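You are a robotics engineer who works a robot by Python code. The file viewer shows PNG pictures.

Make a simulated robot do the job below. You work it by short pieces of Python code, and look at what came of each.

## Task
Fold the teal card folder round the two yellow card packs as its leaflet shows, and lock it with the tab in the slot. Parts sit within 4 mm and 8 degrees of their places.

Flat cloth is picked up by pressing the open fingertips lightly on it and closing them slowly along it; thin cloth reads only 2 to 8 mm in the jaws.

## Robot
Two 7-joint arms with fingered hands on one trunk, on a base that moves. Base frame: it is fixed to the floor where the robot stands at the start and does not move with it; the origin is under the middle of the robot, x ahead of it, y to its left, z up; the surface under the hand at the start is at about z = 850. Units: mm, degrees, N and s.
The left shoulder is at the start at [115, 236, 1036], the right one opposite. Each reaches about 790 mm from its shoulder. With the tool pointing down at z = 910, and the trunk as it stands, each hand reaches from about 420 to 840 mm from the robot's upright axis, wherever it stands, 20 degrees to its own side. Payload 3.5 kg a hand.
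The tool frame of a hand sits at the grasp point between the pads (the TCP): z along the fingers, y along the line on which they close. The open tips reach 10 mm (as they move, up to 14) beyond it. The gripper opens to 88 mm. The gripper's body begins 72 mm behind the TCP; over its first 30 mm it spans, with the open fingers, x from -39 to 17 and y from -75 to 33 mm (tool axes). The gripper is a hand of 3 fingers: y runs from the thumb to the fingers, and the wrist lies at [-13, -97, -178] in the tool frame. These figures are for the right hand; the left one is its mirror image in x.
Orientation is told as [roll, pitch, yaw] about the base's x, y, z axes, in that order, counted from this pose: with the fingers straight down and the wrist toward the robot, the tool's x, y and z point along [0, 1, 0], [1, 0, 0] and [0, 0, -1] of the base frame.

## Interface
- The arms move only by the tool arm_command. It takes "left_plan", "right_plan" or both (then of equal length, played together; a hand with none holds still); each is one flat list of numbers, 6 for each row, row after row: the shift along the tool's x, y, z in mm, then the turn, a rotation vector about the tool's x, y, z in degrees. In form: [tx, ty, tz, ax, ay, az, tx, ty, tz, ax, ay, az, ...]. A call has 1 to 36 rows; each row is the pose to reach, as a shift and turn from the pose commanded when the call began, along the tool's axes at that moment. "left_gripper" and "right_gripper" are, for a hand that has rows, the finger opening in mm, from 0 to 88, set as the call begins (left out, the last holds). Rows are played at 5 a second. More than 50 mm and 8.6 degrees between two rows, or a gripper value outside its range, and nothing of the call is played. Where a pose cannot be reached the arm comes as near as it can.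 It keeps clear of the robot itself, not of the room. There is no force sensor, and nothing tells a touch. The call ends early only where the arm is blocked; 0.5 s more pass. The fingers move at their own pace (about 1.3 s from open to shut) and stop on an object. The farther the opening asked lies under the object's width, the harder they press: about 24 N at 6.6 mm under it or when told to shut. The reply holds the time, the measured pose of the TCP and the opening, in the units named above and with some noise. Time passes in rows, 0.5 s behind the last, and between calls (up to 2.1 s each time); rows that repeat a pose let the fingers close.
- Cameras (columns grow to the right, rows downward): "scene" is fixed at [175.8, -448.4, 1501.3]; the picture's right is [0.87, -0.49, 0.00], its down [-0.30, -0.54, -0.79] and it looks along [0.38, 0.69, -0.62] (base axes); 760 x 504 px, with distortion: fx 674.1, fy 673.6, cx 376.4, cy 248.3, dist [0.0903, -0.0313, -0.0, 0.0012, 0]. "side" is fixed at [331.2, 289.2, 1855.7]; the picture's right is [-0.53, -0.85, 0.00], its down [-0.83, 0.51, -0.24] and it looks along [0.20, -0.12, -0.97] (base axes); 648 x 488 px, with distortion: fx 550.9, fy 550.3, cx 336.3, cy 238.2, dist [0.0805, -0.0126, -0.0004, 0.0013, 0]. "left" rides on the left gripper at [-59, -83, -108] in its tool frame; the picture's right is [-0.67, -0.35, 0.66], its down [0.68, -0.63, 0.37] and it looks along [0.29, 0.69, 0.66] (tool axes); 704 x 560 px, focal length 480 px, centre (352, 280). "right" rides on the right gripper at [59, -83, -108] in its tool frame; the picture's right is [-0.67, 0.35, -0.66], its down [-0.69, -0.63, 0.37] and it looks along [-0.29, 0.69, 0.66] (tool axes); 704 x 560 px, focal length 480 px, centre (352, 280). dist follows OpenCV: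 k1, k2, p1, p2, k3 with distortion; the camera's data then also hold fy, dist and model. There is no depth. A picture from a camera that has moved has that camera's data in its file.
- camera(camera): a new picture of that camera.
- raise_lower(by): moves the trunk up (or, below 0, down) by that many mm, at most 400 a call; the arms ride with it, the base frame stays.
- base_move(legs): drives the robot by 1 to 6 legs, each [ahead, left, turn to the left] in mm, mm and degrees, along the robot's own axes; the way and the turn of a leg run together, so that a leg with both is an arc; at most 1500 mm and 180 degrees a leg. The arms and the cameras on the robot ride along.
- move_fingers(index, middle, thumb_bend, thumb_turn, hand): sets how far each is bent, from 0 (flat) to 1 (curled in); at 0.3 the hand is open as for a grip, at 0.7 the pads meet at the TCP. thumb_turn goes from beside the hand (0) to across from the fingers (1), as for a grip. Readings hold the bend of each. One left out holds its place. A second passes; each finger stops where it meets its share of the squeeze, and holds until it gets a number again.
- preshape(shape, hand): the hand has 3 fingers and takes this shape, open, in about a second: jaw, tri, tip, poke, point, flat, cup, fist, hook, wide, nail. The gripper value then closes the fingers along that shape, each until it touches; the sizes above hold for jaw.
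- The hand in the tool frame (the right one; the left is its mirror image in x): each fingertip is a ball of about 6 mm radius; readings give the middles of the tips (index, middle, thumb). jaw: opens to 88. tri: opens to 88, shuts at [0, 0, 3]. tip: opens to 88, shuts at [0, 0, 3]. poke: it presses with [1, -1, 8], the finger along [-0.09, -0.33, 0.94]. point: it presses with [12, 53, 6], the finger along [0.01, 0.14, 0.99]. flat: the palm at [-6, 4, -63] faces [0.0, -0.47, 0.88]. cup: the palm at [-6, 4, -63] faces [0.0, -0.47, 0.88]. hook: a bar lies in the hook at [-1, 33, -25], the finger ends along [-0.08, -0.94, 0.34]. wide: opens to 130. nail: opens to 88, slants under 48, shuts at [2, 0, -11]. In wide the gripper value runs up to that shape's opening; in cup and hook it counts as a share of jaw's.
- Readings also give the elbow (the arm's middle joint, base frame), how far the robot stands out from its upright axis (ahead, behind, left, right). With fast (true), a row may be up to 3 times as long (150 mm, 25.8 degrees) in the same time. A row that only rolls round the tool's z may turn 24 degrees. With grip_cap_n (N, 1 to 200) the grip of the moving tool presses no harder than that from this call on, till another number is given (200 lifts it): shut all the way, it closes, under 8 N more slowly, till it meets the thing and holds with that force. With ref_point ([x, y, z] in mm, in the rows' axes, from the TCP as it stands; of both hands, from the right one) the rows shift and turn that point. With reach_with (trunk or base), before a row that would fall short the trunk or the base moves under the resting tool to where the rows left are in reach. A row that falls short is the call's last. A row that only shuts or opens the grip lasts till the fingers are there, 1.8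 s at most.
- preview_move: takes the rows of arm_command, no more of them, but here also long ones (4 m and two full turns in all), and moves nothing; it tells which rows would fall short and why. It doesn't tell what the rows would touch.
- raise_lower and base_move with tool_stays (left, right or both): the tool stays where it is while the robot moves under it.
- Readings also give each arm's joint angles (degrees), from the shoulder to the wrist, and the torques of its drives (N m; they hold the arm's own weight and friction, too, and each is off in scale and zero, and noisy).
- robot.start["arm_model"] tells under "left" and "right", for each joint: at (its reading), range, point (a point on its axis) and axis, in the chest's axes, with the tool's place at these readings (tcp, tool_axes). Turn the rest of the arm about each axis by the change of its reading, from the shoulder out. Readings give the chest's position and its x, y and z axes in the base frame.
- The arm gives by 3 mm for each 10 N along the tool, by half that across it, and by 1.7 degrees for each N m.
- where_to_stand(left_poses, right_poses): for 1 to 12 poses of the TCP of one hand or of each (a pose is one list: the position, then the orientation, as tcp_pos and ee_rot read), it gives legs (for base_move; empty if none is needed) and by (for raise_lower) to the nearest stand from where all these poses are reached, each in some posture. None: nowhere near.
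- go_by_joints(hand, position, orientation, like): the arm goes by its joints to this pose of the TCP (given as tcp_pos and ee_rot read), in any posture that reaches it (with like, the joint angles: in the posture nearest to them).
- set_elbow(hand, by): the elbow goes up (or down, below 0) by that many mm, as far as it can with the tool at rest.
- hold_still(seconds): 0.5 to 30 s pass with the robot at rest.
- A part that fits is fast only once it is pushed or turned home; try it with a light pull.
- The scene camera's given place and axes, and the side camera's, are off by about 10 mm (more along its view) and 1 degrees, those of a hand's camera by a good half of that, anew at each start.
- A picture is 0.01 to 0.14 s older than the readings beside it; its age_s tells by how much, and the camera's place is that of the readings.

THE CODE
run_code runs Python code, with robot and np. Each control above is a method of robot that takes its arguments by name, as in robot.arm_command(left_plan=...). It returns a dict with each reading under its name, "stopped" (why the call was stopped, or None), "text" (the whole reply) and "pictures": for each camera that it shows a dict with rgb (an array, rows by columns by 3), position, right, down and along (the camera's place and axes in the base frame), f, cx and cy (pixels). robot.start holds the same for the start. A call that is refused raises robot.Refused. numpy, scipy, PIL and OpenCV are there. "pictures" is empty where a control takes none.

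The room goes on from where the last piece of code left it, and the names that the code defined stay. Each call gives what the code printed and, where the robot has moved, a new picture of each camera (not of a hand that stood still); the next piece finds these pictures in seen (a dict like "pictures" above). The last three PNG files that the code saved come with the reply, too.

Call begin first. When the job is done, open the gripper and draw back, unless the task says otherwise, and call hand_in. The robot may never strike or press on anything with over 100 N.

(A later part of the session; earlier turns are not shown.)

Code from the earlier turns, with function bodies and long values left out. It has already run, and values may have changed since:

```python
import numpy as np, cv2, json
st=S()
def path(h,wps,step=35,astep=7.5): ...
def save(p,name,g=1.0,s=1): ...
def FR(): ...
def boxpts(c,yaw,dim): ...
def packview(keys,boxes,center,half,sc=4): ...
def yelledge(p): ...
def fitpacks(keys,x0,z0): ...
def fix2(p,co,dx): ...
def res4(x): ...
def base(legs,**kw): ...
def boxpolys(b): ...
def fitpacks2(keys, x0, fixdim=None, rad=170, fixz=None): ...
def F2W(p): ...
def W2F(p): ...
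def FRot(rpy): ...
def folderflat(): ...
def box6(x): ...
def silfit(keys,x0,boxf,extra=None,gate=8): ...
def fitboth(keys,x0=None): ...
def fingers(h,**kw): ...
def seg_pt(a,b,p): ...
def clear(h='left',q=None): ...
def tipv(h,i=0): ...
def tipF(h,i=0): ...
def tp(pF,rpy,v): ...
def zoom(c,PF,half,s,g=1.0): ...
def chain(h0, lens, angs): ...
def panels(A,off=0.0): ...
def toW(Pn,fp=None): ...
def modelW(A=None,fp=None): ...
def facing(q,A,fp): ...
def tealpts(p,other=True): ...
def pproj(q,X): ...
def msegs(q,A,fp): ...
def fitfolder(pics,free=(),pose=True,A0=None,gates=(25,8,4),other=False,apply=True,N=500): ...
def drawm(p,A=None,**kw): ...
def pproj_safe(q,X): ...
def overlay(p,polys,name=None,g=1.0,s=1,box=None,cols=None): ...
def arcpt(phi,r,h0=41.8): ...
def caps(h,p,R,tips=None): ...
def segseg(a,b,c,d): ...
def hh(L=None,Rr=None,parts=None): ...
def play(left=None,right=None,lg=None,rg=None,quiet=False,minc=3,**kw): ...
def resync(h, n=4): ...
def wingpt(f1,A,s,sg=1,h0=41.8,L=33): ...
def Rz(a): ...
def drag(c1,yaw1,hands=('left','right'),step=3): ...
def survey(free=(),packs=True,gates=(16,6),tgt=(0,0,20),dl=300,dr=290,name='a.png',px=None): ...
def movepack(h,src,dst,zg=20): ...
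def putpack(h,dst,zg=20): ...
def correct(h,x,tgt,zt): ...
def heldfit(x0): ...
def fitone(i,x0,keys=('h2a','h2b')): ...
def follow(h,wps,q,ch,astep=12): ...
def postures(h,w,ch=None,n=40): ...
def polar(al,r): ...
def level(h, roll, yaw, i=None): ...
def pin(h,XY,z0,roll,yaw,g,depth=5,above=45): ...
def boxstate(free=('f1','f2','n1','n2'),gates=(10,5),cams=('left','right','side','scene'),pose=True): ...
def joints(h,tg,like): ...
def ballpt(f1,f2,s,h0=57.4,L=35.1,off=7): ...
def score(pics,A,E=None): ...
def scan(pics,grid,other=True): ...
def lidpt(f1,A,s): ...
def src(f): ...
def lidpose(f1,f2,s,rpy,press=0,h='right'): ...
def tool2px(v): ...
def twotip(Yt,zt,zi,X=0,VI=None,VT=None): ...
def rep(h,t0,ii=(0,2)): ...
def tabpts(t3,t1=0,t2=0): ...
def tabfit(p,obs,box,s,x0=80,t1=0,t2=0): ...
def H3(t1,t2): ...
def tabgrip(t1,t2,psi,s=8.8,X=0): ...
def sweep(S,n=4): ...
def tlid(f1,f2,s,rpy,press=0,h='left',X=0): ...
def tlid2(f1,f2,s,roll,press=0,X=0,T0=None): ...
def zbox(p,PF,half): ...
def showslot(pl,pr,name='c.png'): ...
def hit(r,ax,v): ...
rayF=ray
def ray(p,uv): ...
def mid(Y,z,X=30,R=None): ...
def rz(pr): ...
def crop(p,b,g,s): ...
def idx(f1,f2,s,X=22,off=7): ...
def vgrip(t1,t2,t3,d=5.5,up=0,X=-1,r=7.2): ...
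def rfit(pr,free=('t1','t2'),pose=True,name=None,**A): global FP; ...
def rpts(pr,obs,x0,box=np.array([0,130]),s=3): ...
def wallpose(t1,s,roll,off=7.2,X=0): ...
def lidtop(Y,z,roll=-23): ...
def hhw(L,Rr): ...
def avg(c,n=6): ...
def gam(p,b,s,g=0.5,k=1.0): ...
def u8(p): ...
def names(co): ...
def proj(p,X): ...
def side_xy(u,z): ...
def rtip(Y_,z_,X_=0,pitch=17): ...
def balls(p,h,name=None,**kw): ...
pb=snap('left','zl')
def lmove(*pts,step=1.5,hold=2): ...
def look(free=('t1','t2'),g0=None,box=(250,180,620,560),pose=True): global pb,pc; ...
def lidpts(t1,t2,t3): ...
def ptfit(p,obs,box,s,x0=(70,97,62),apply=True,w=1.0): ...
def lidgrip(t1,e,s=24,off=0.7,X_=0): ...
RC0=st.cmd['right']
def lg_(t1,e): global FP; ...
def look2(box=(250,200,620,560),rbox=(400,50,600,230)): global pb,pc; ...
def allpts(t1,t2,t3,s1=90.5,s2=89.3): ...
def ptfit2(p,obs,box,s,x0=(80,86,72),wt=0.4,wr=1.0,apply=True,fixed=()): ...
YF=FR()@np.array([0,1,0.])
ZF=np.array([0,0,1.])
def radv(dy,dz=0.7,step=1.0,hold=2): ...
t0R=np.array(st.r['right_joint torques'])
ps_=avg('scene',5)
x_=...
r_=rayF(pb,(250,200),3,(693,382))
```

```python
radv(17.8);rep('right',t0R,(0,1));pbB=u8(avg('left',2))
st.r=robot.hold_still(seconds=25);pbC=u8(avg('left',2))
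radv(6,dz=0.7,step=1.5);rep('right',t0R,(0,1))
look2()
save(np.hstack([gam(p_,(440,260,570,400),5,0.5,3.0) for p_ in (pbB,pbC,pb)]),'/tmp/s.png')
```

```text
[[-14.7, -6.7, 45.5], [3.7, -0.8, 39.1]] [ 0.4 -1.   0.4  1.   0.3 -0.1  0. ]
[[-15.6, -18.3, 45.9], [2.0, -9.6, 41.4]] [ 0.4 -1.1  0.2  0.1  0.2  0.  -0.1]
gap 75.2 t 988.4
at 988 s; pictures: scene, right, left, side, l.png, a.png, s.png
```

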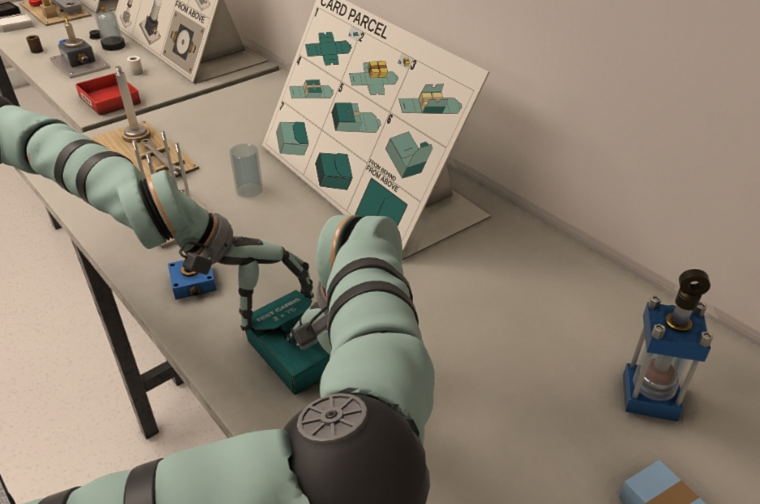

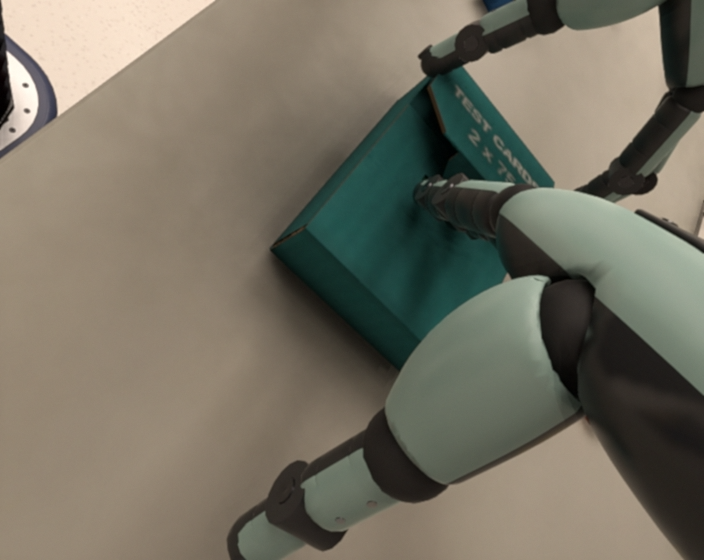

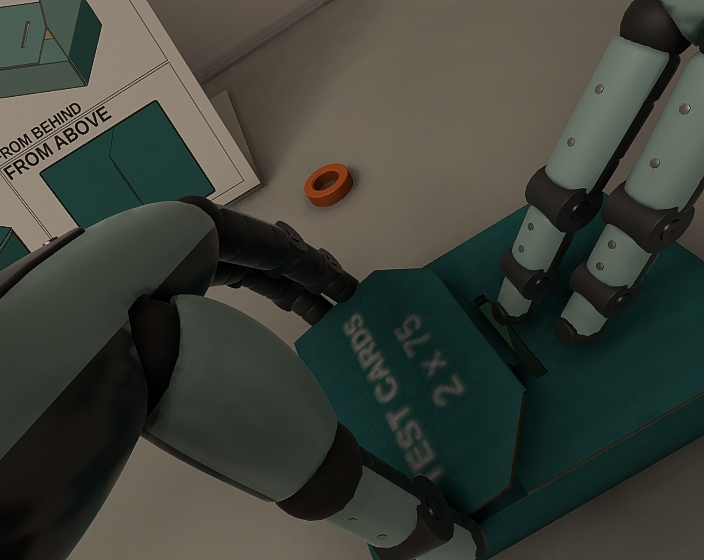

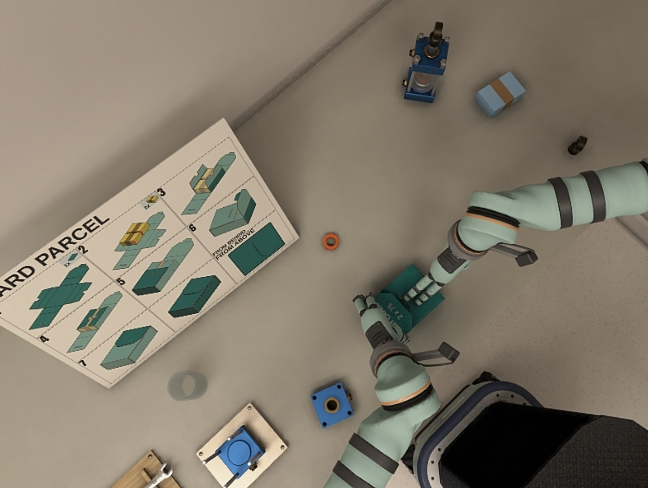

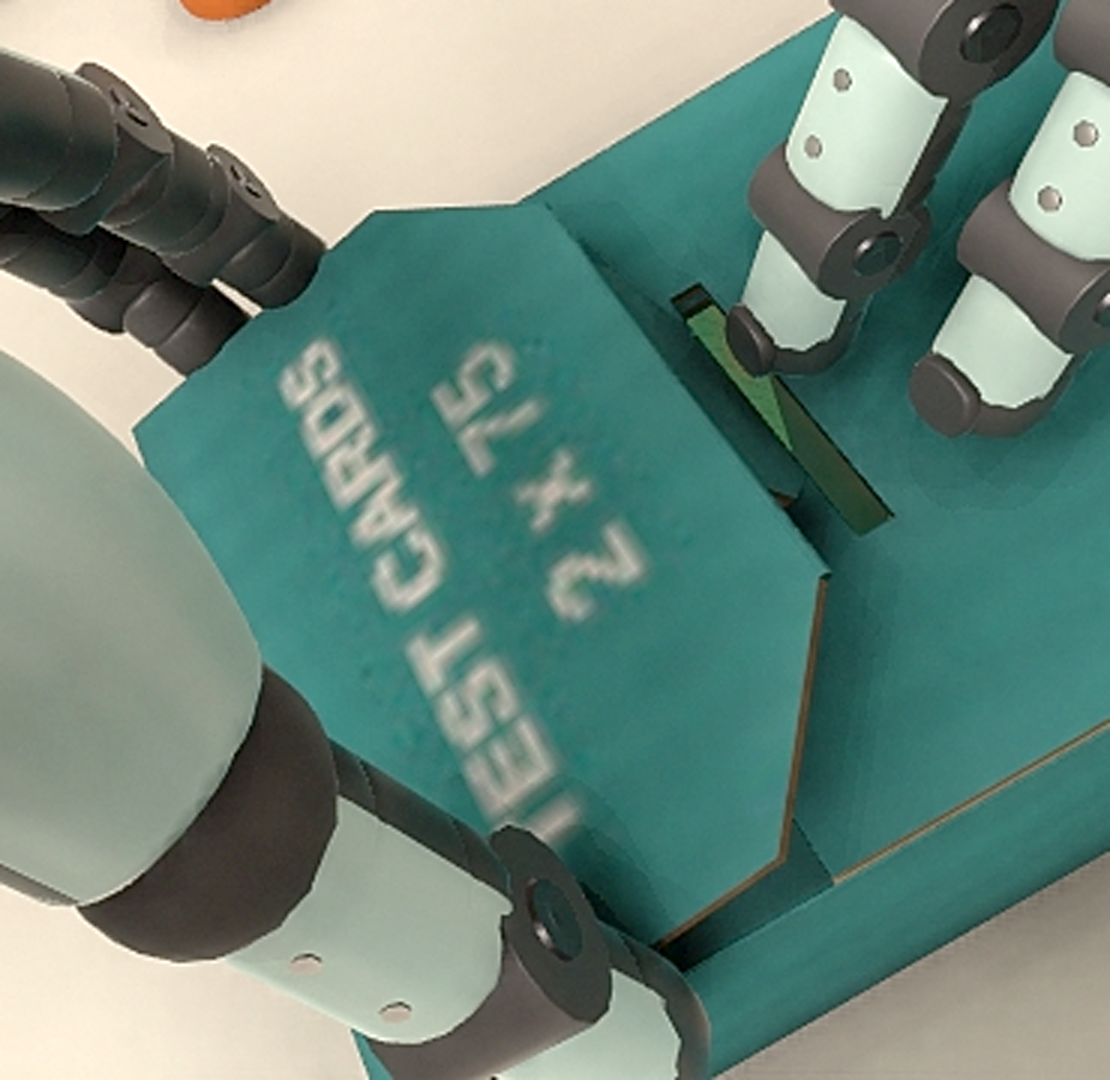

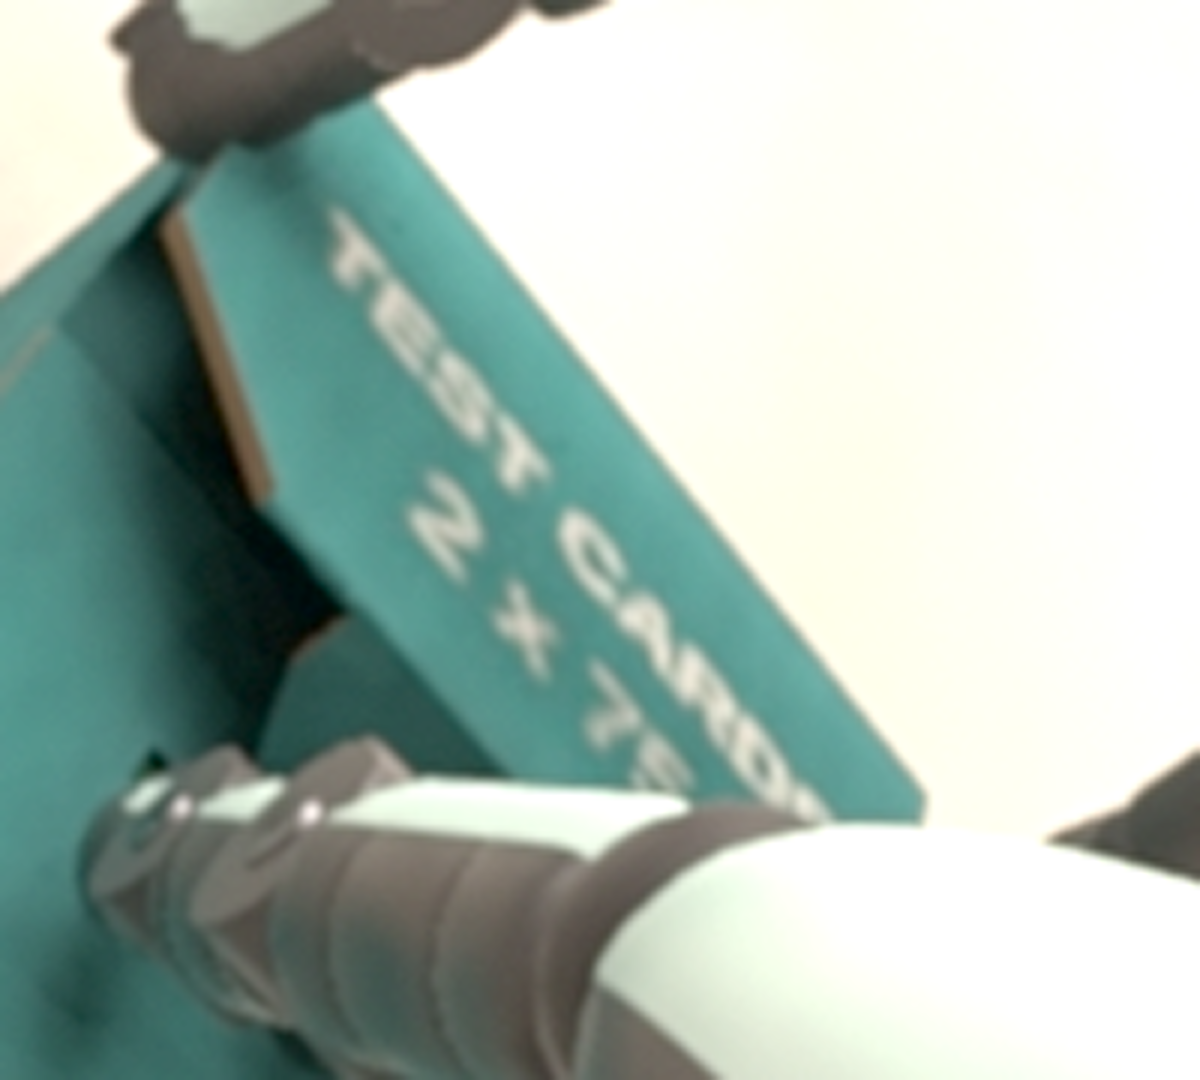

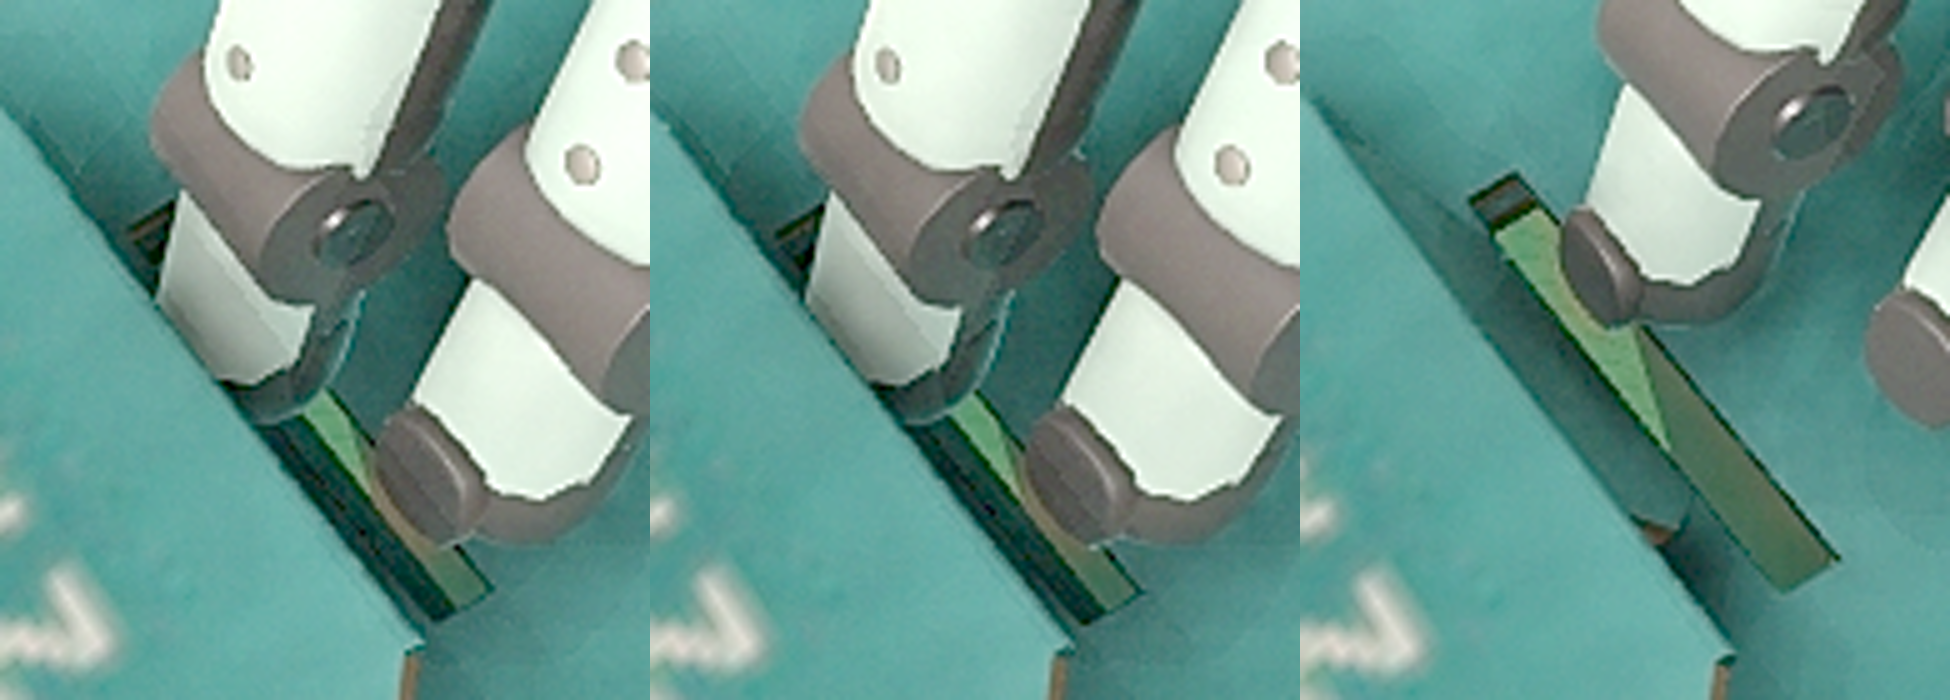

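```python
x_=ptfit2(pb,dict(sf=(544,204),sn=(823,570),cn=(781,857),cf=(374,212),rf=(133,430),tn=(800,474),mn=(795,497)),(250,200),3,wt=1.0)
radv(19.8,step=1.2);rep('right',t0R,(0,1));pbB=u8(avg('left',2))
look2()
save(np.hstack([gam(p_,(440,260,570,400),5,0.5,3.0) for p_ in (pbC,pb)]),'/tmp/s.png')
```

```text
t1 84.4 t2 80.9 t3 85.0 e 14.7 sd [0.9 1.1 0.9] H [ 5.6 51.8] off [-0.5 -0.  -0.2 -0.2 -1.   0.7] rms 0.81
[[-14.7, -5.1, 45.9], [3.1, 1.2, 39.8]] [ 0.1 -0.8  0.8  0.5  0.4 -0.2 -0. ]
gap 75.2 t 991.3
at 991 s; pictures: scene, right, side, l.png, a.png, s.png
```

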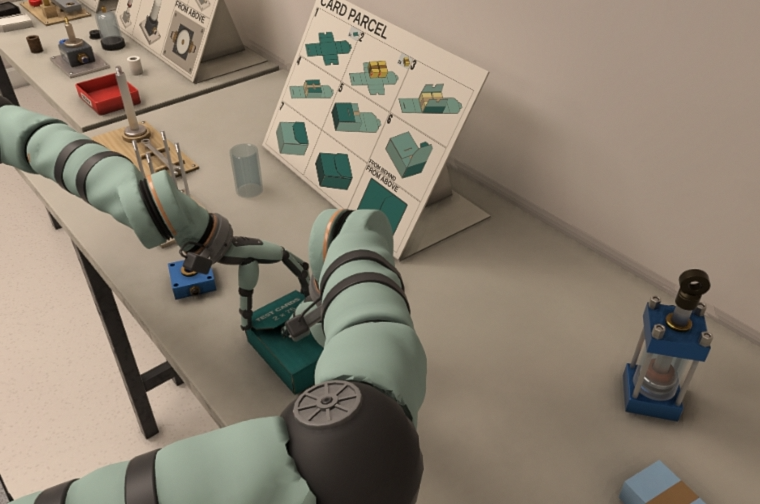

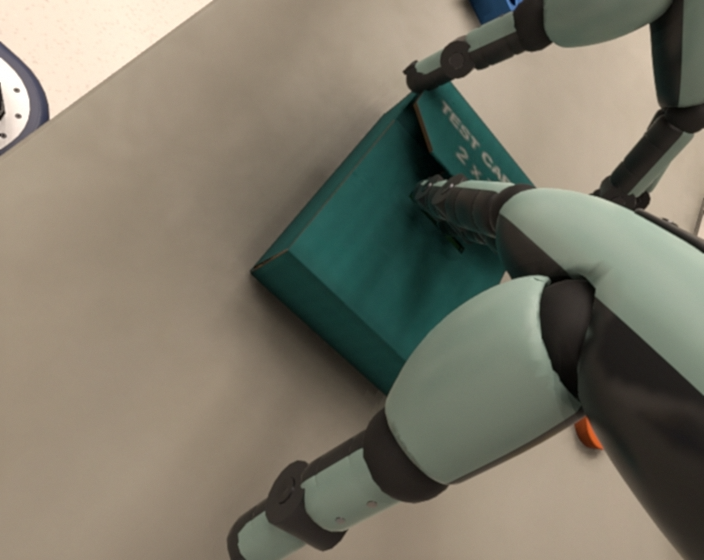

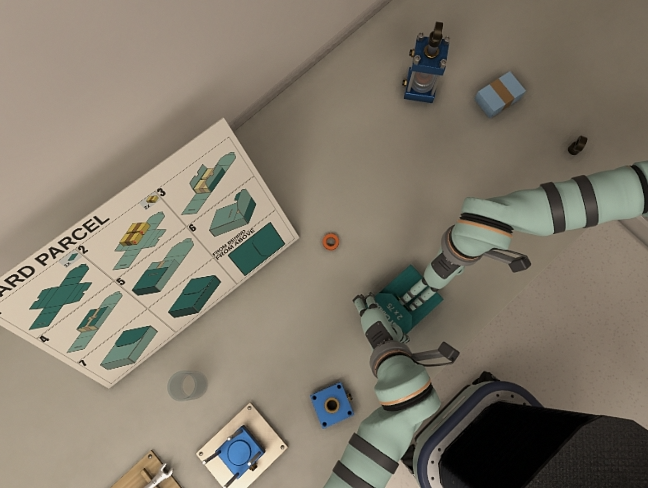

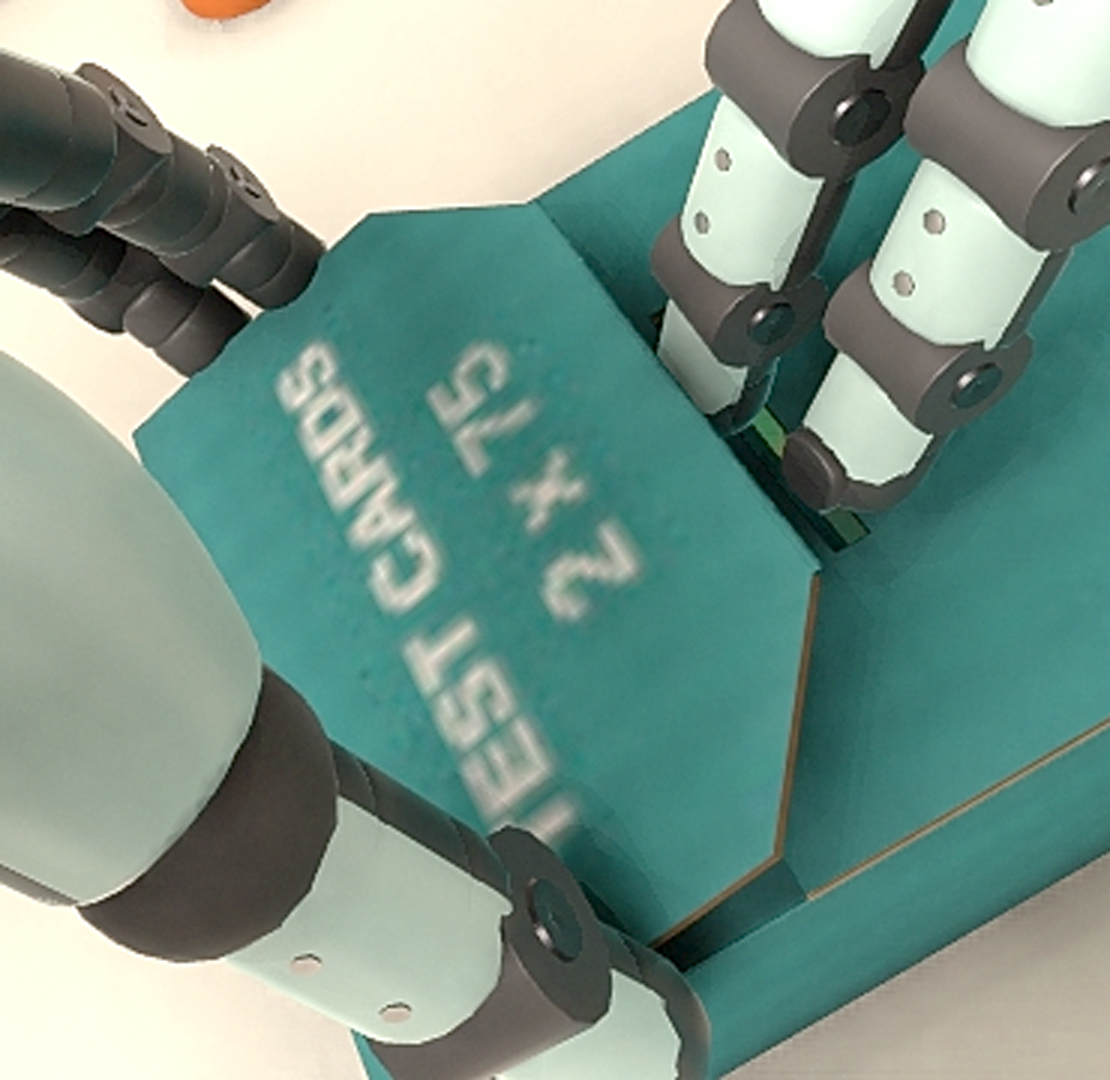

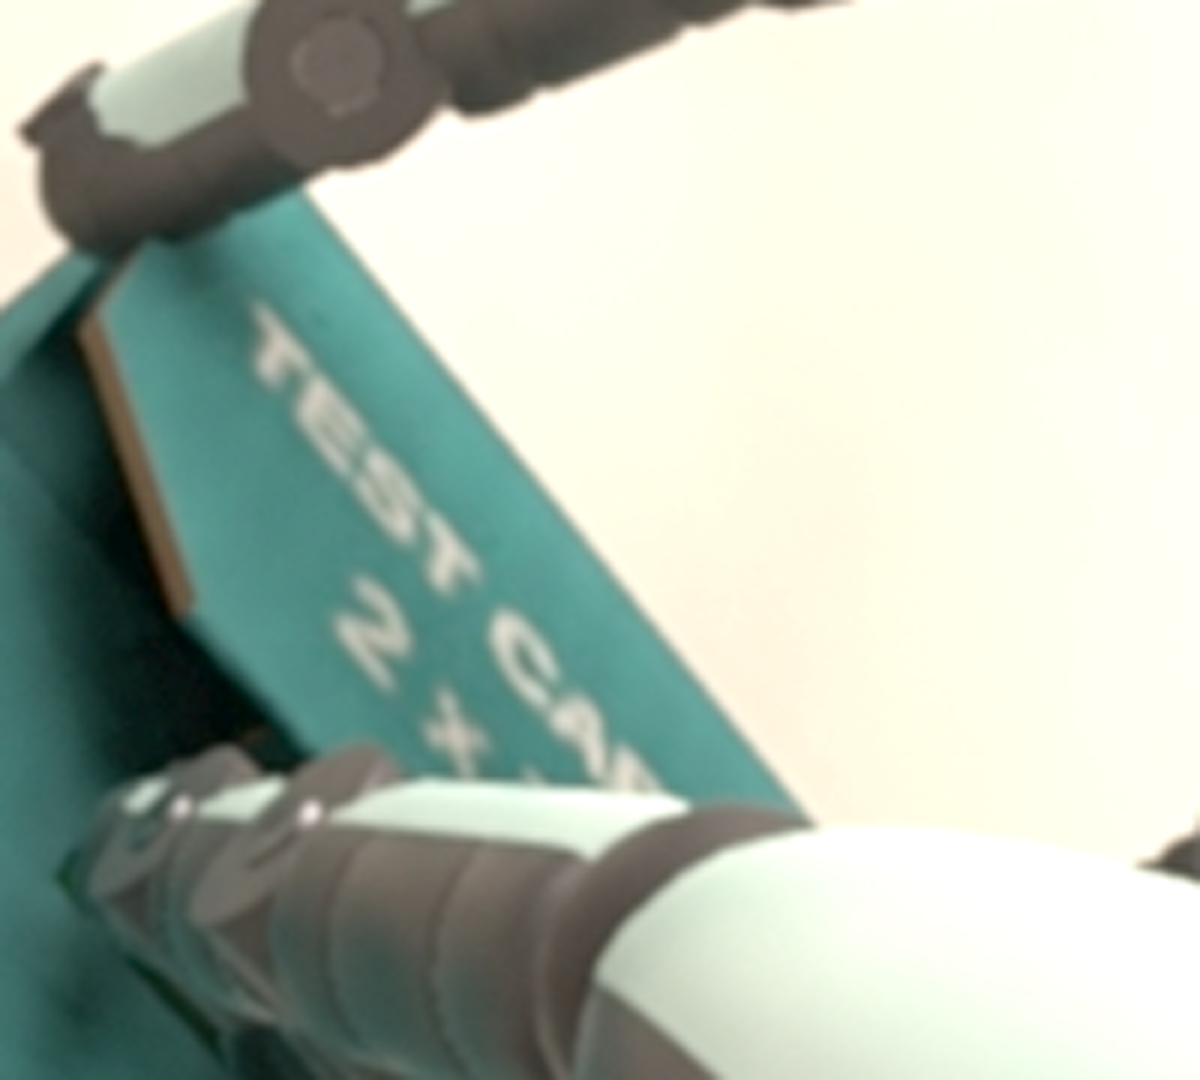

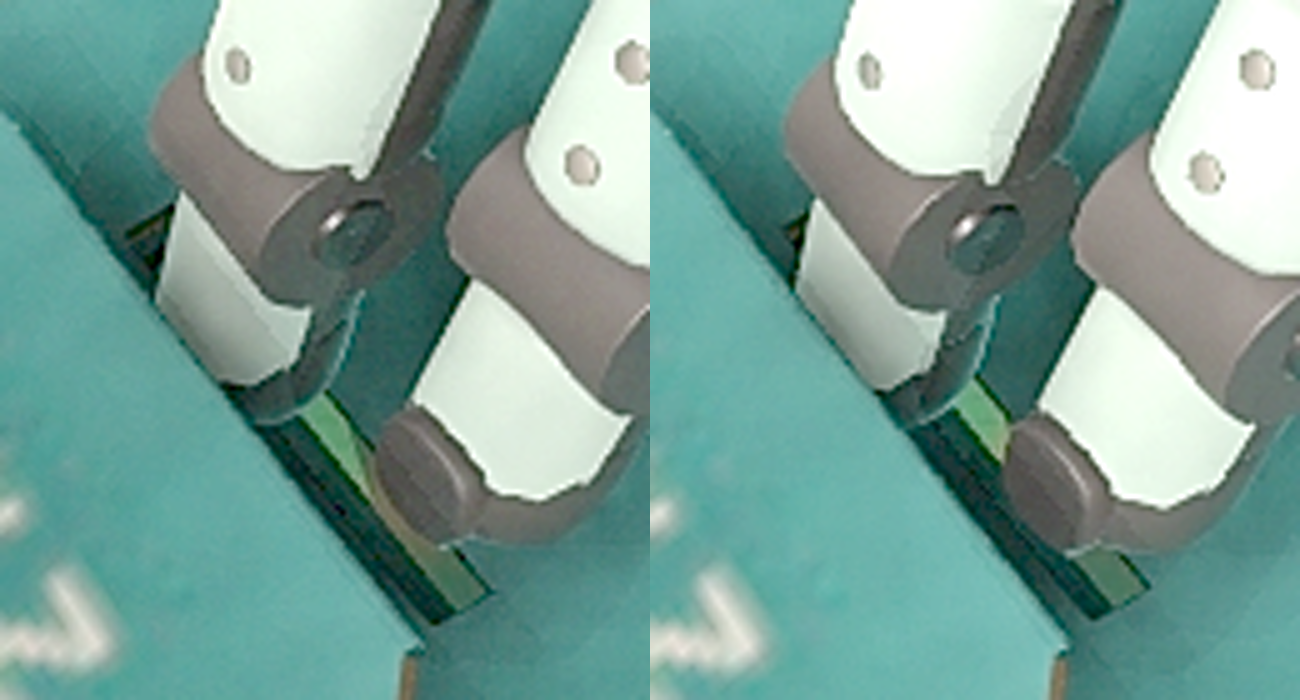

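```python
radv(20.8);rep('right',t0R,(0,1));pbB=u8(avg('left',2))
st.r=robot.hold_still(seconds=25);pbD=u8(avg('left',2))
radv(-6,dz=0.9,step=2);radv(1.5,dz=0.3,step=1.5);rep('right',t0R,(0,1))
look2()
save(np.hstack([gam(p_,(440,260,570,400),5,0.5,3.0) for p_ in (pbC,pbD,pb)]),'/tmp/s.png')
```

```text
[[-15.6, -4.0, 45.3], [2.2, 2.4, 39.2]] [ 0.1 -1.4  0.8  0.8  0.3 -0.2 -0. ]
[[-17.7, -22.7, 45.4], [0.4, -15.6, 40.5]] [ 0.1 -1.2  0.5  0.3  0.2  0.  -0. ]
gap 75.2 t 1022.3
at 1022 s; pictures: scene, right, side, l.png, a.png, s.png
```

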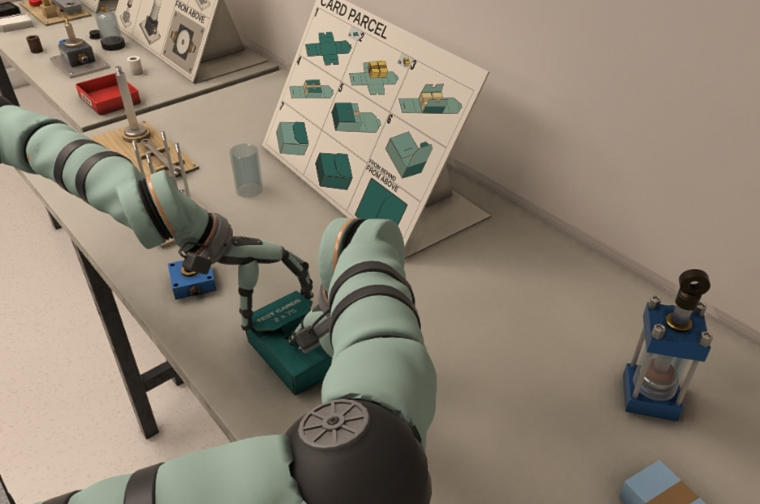

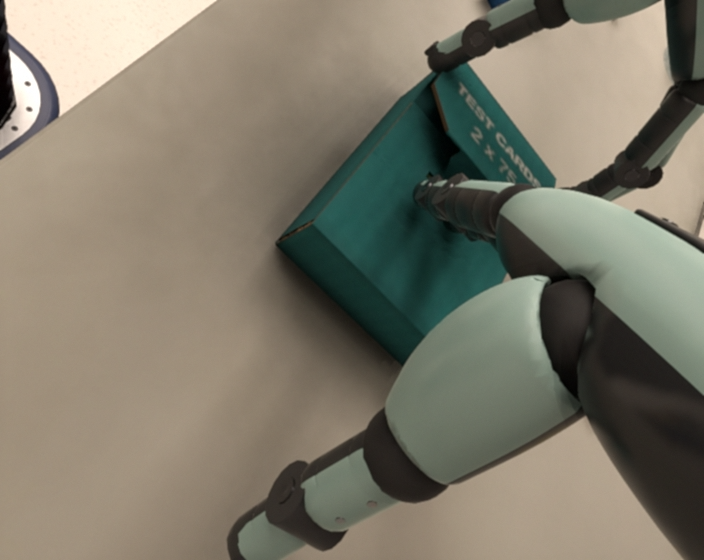

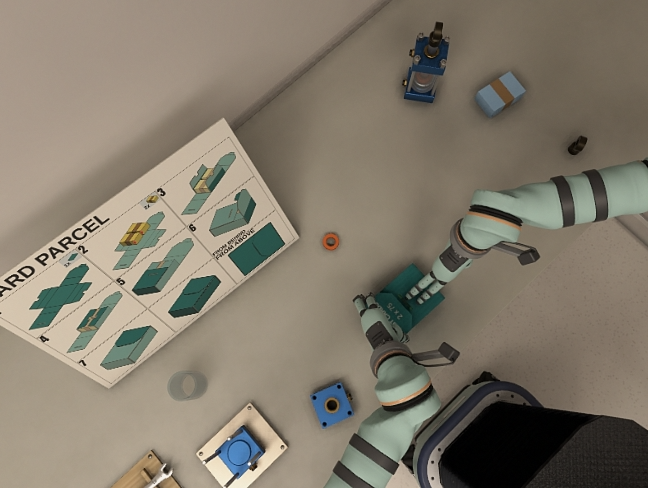

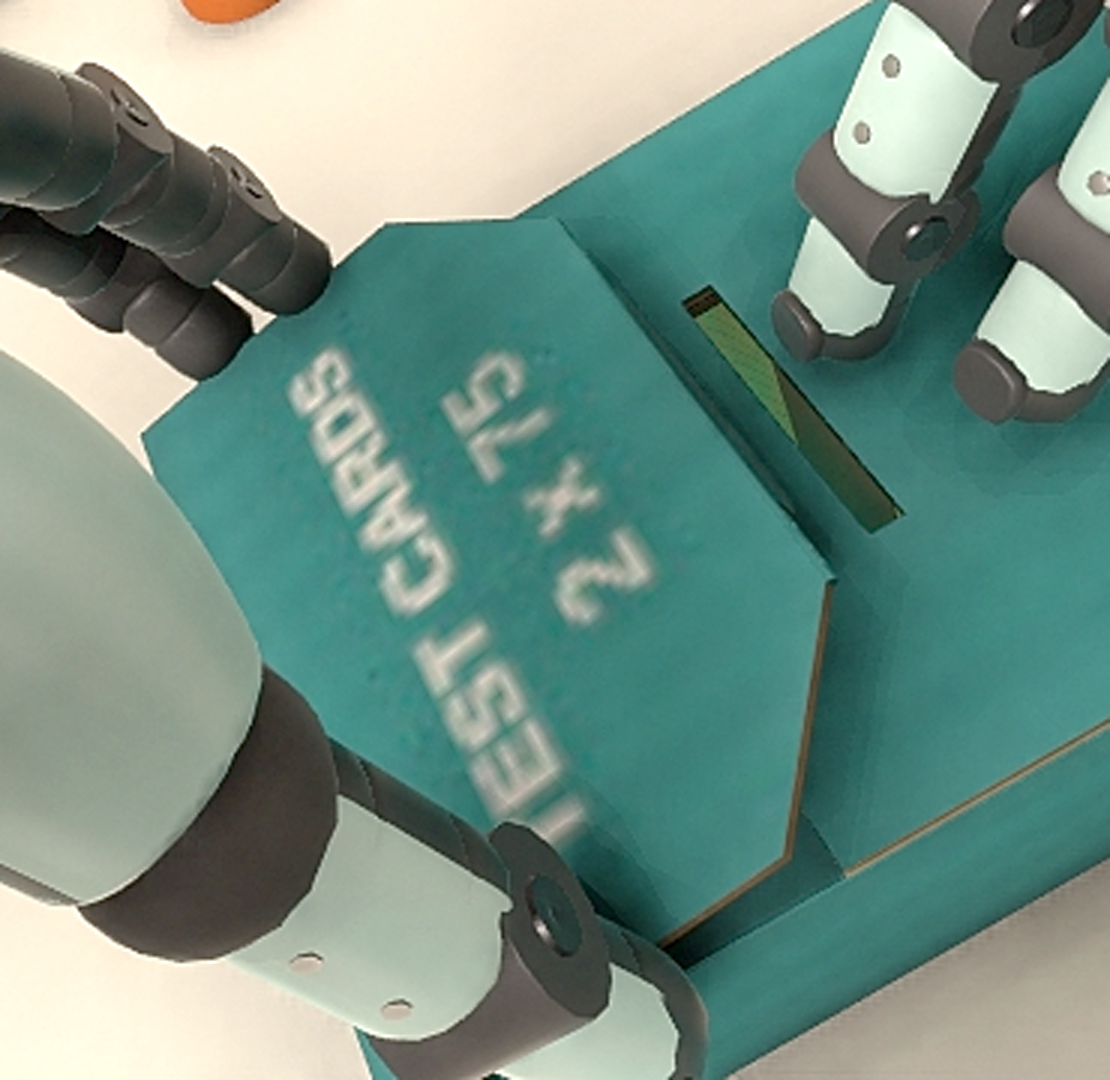

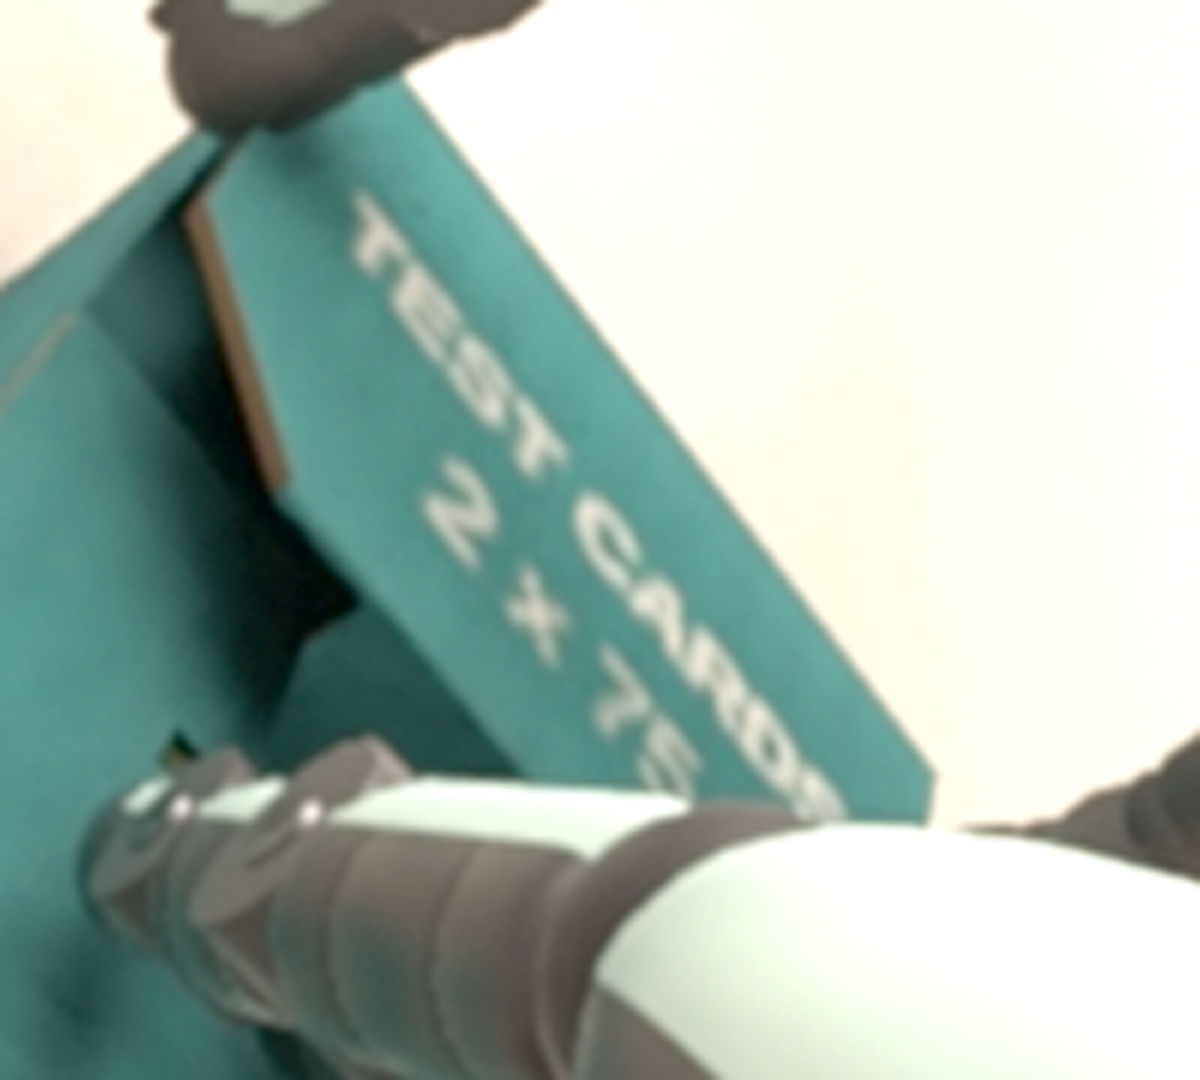

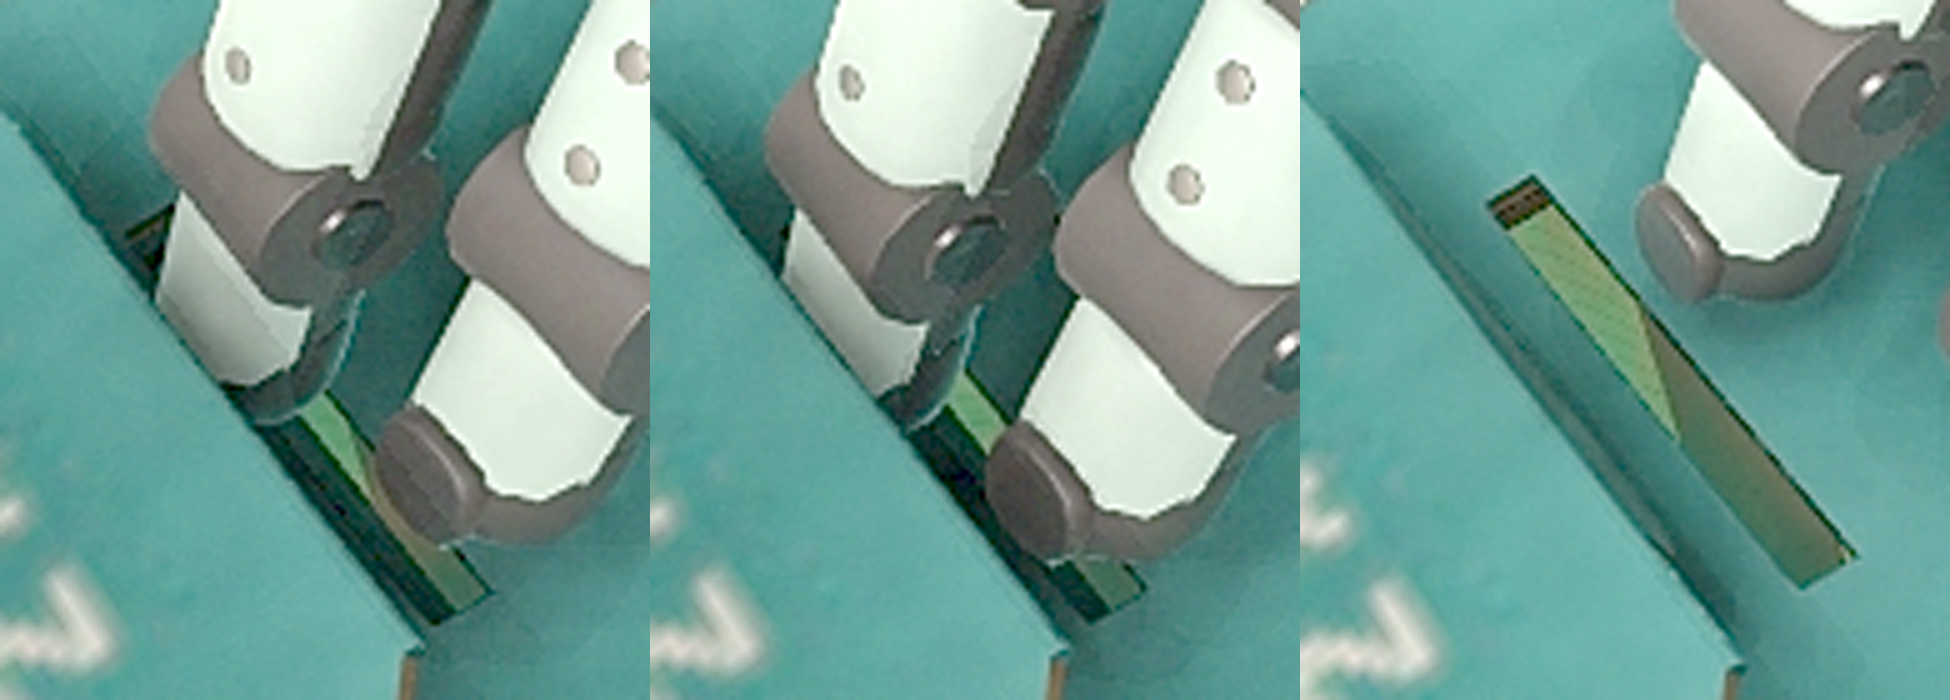

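```python
save(gam(pb,(440,280,550,400),9,0.5,3.0),'/tmp/s.png')
x_=ptfit2(pb,dict(sf=(553,217),sn=(828,576),cn=(787,858),cf=(386,224),rf=(141,435),tn=(793,492)),(250,200),3,wt=1.0)
radv(1.5,dz=-1.2,step=0.8,hold=1);radv(7,dz=-1.2,step=1.0);rep('right',t0R,(0,1))
look2()
```

```text
t1 83.6 t2 82.9 t3 90.0 e 13.5 sd [0.9 1.1 1. ] H [ 5.9 50.6] off [-0.2 -0.  -0.1 -0.  -0.7  0.9] rms 0.69
[[-16.1, -18.2, 45.2], [2.4, -9.9, 41.7]] [-0.2 -1.3  0.2  0.7  0.2 -0.  -0. ]
gap 76.4 t 1025.2
at 1025 s; pictures: scene, right, side, s.png, l.png, a.png
```

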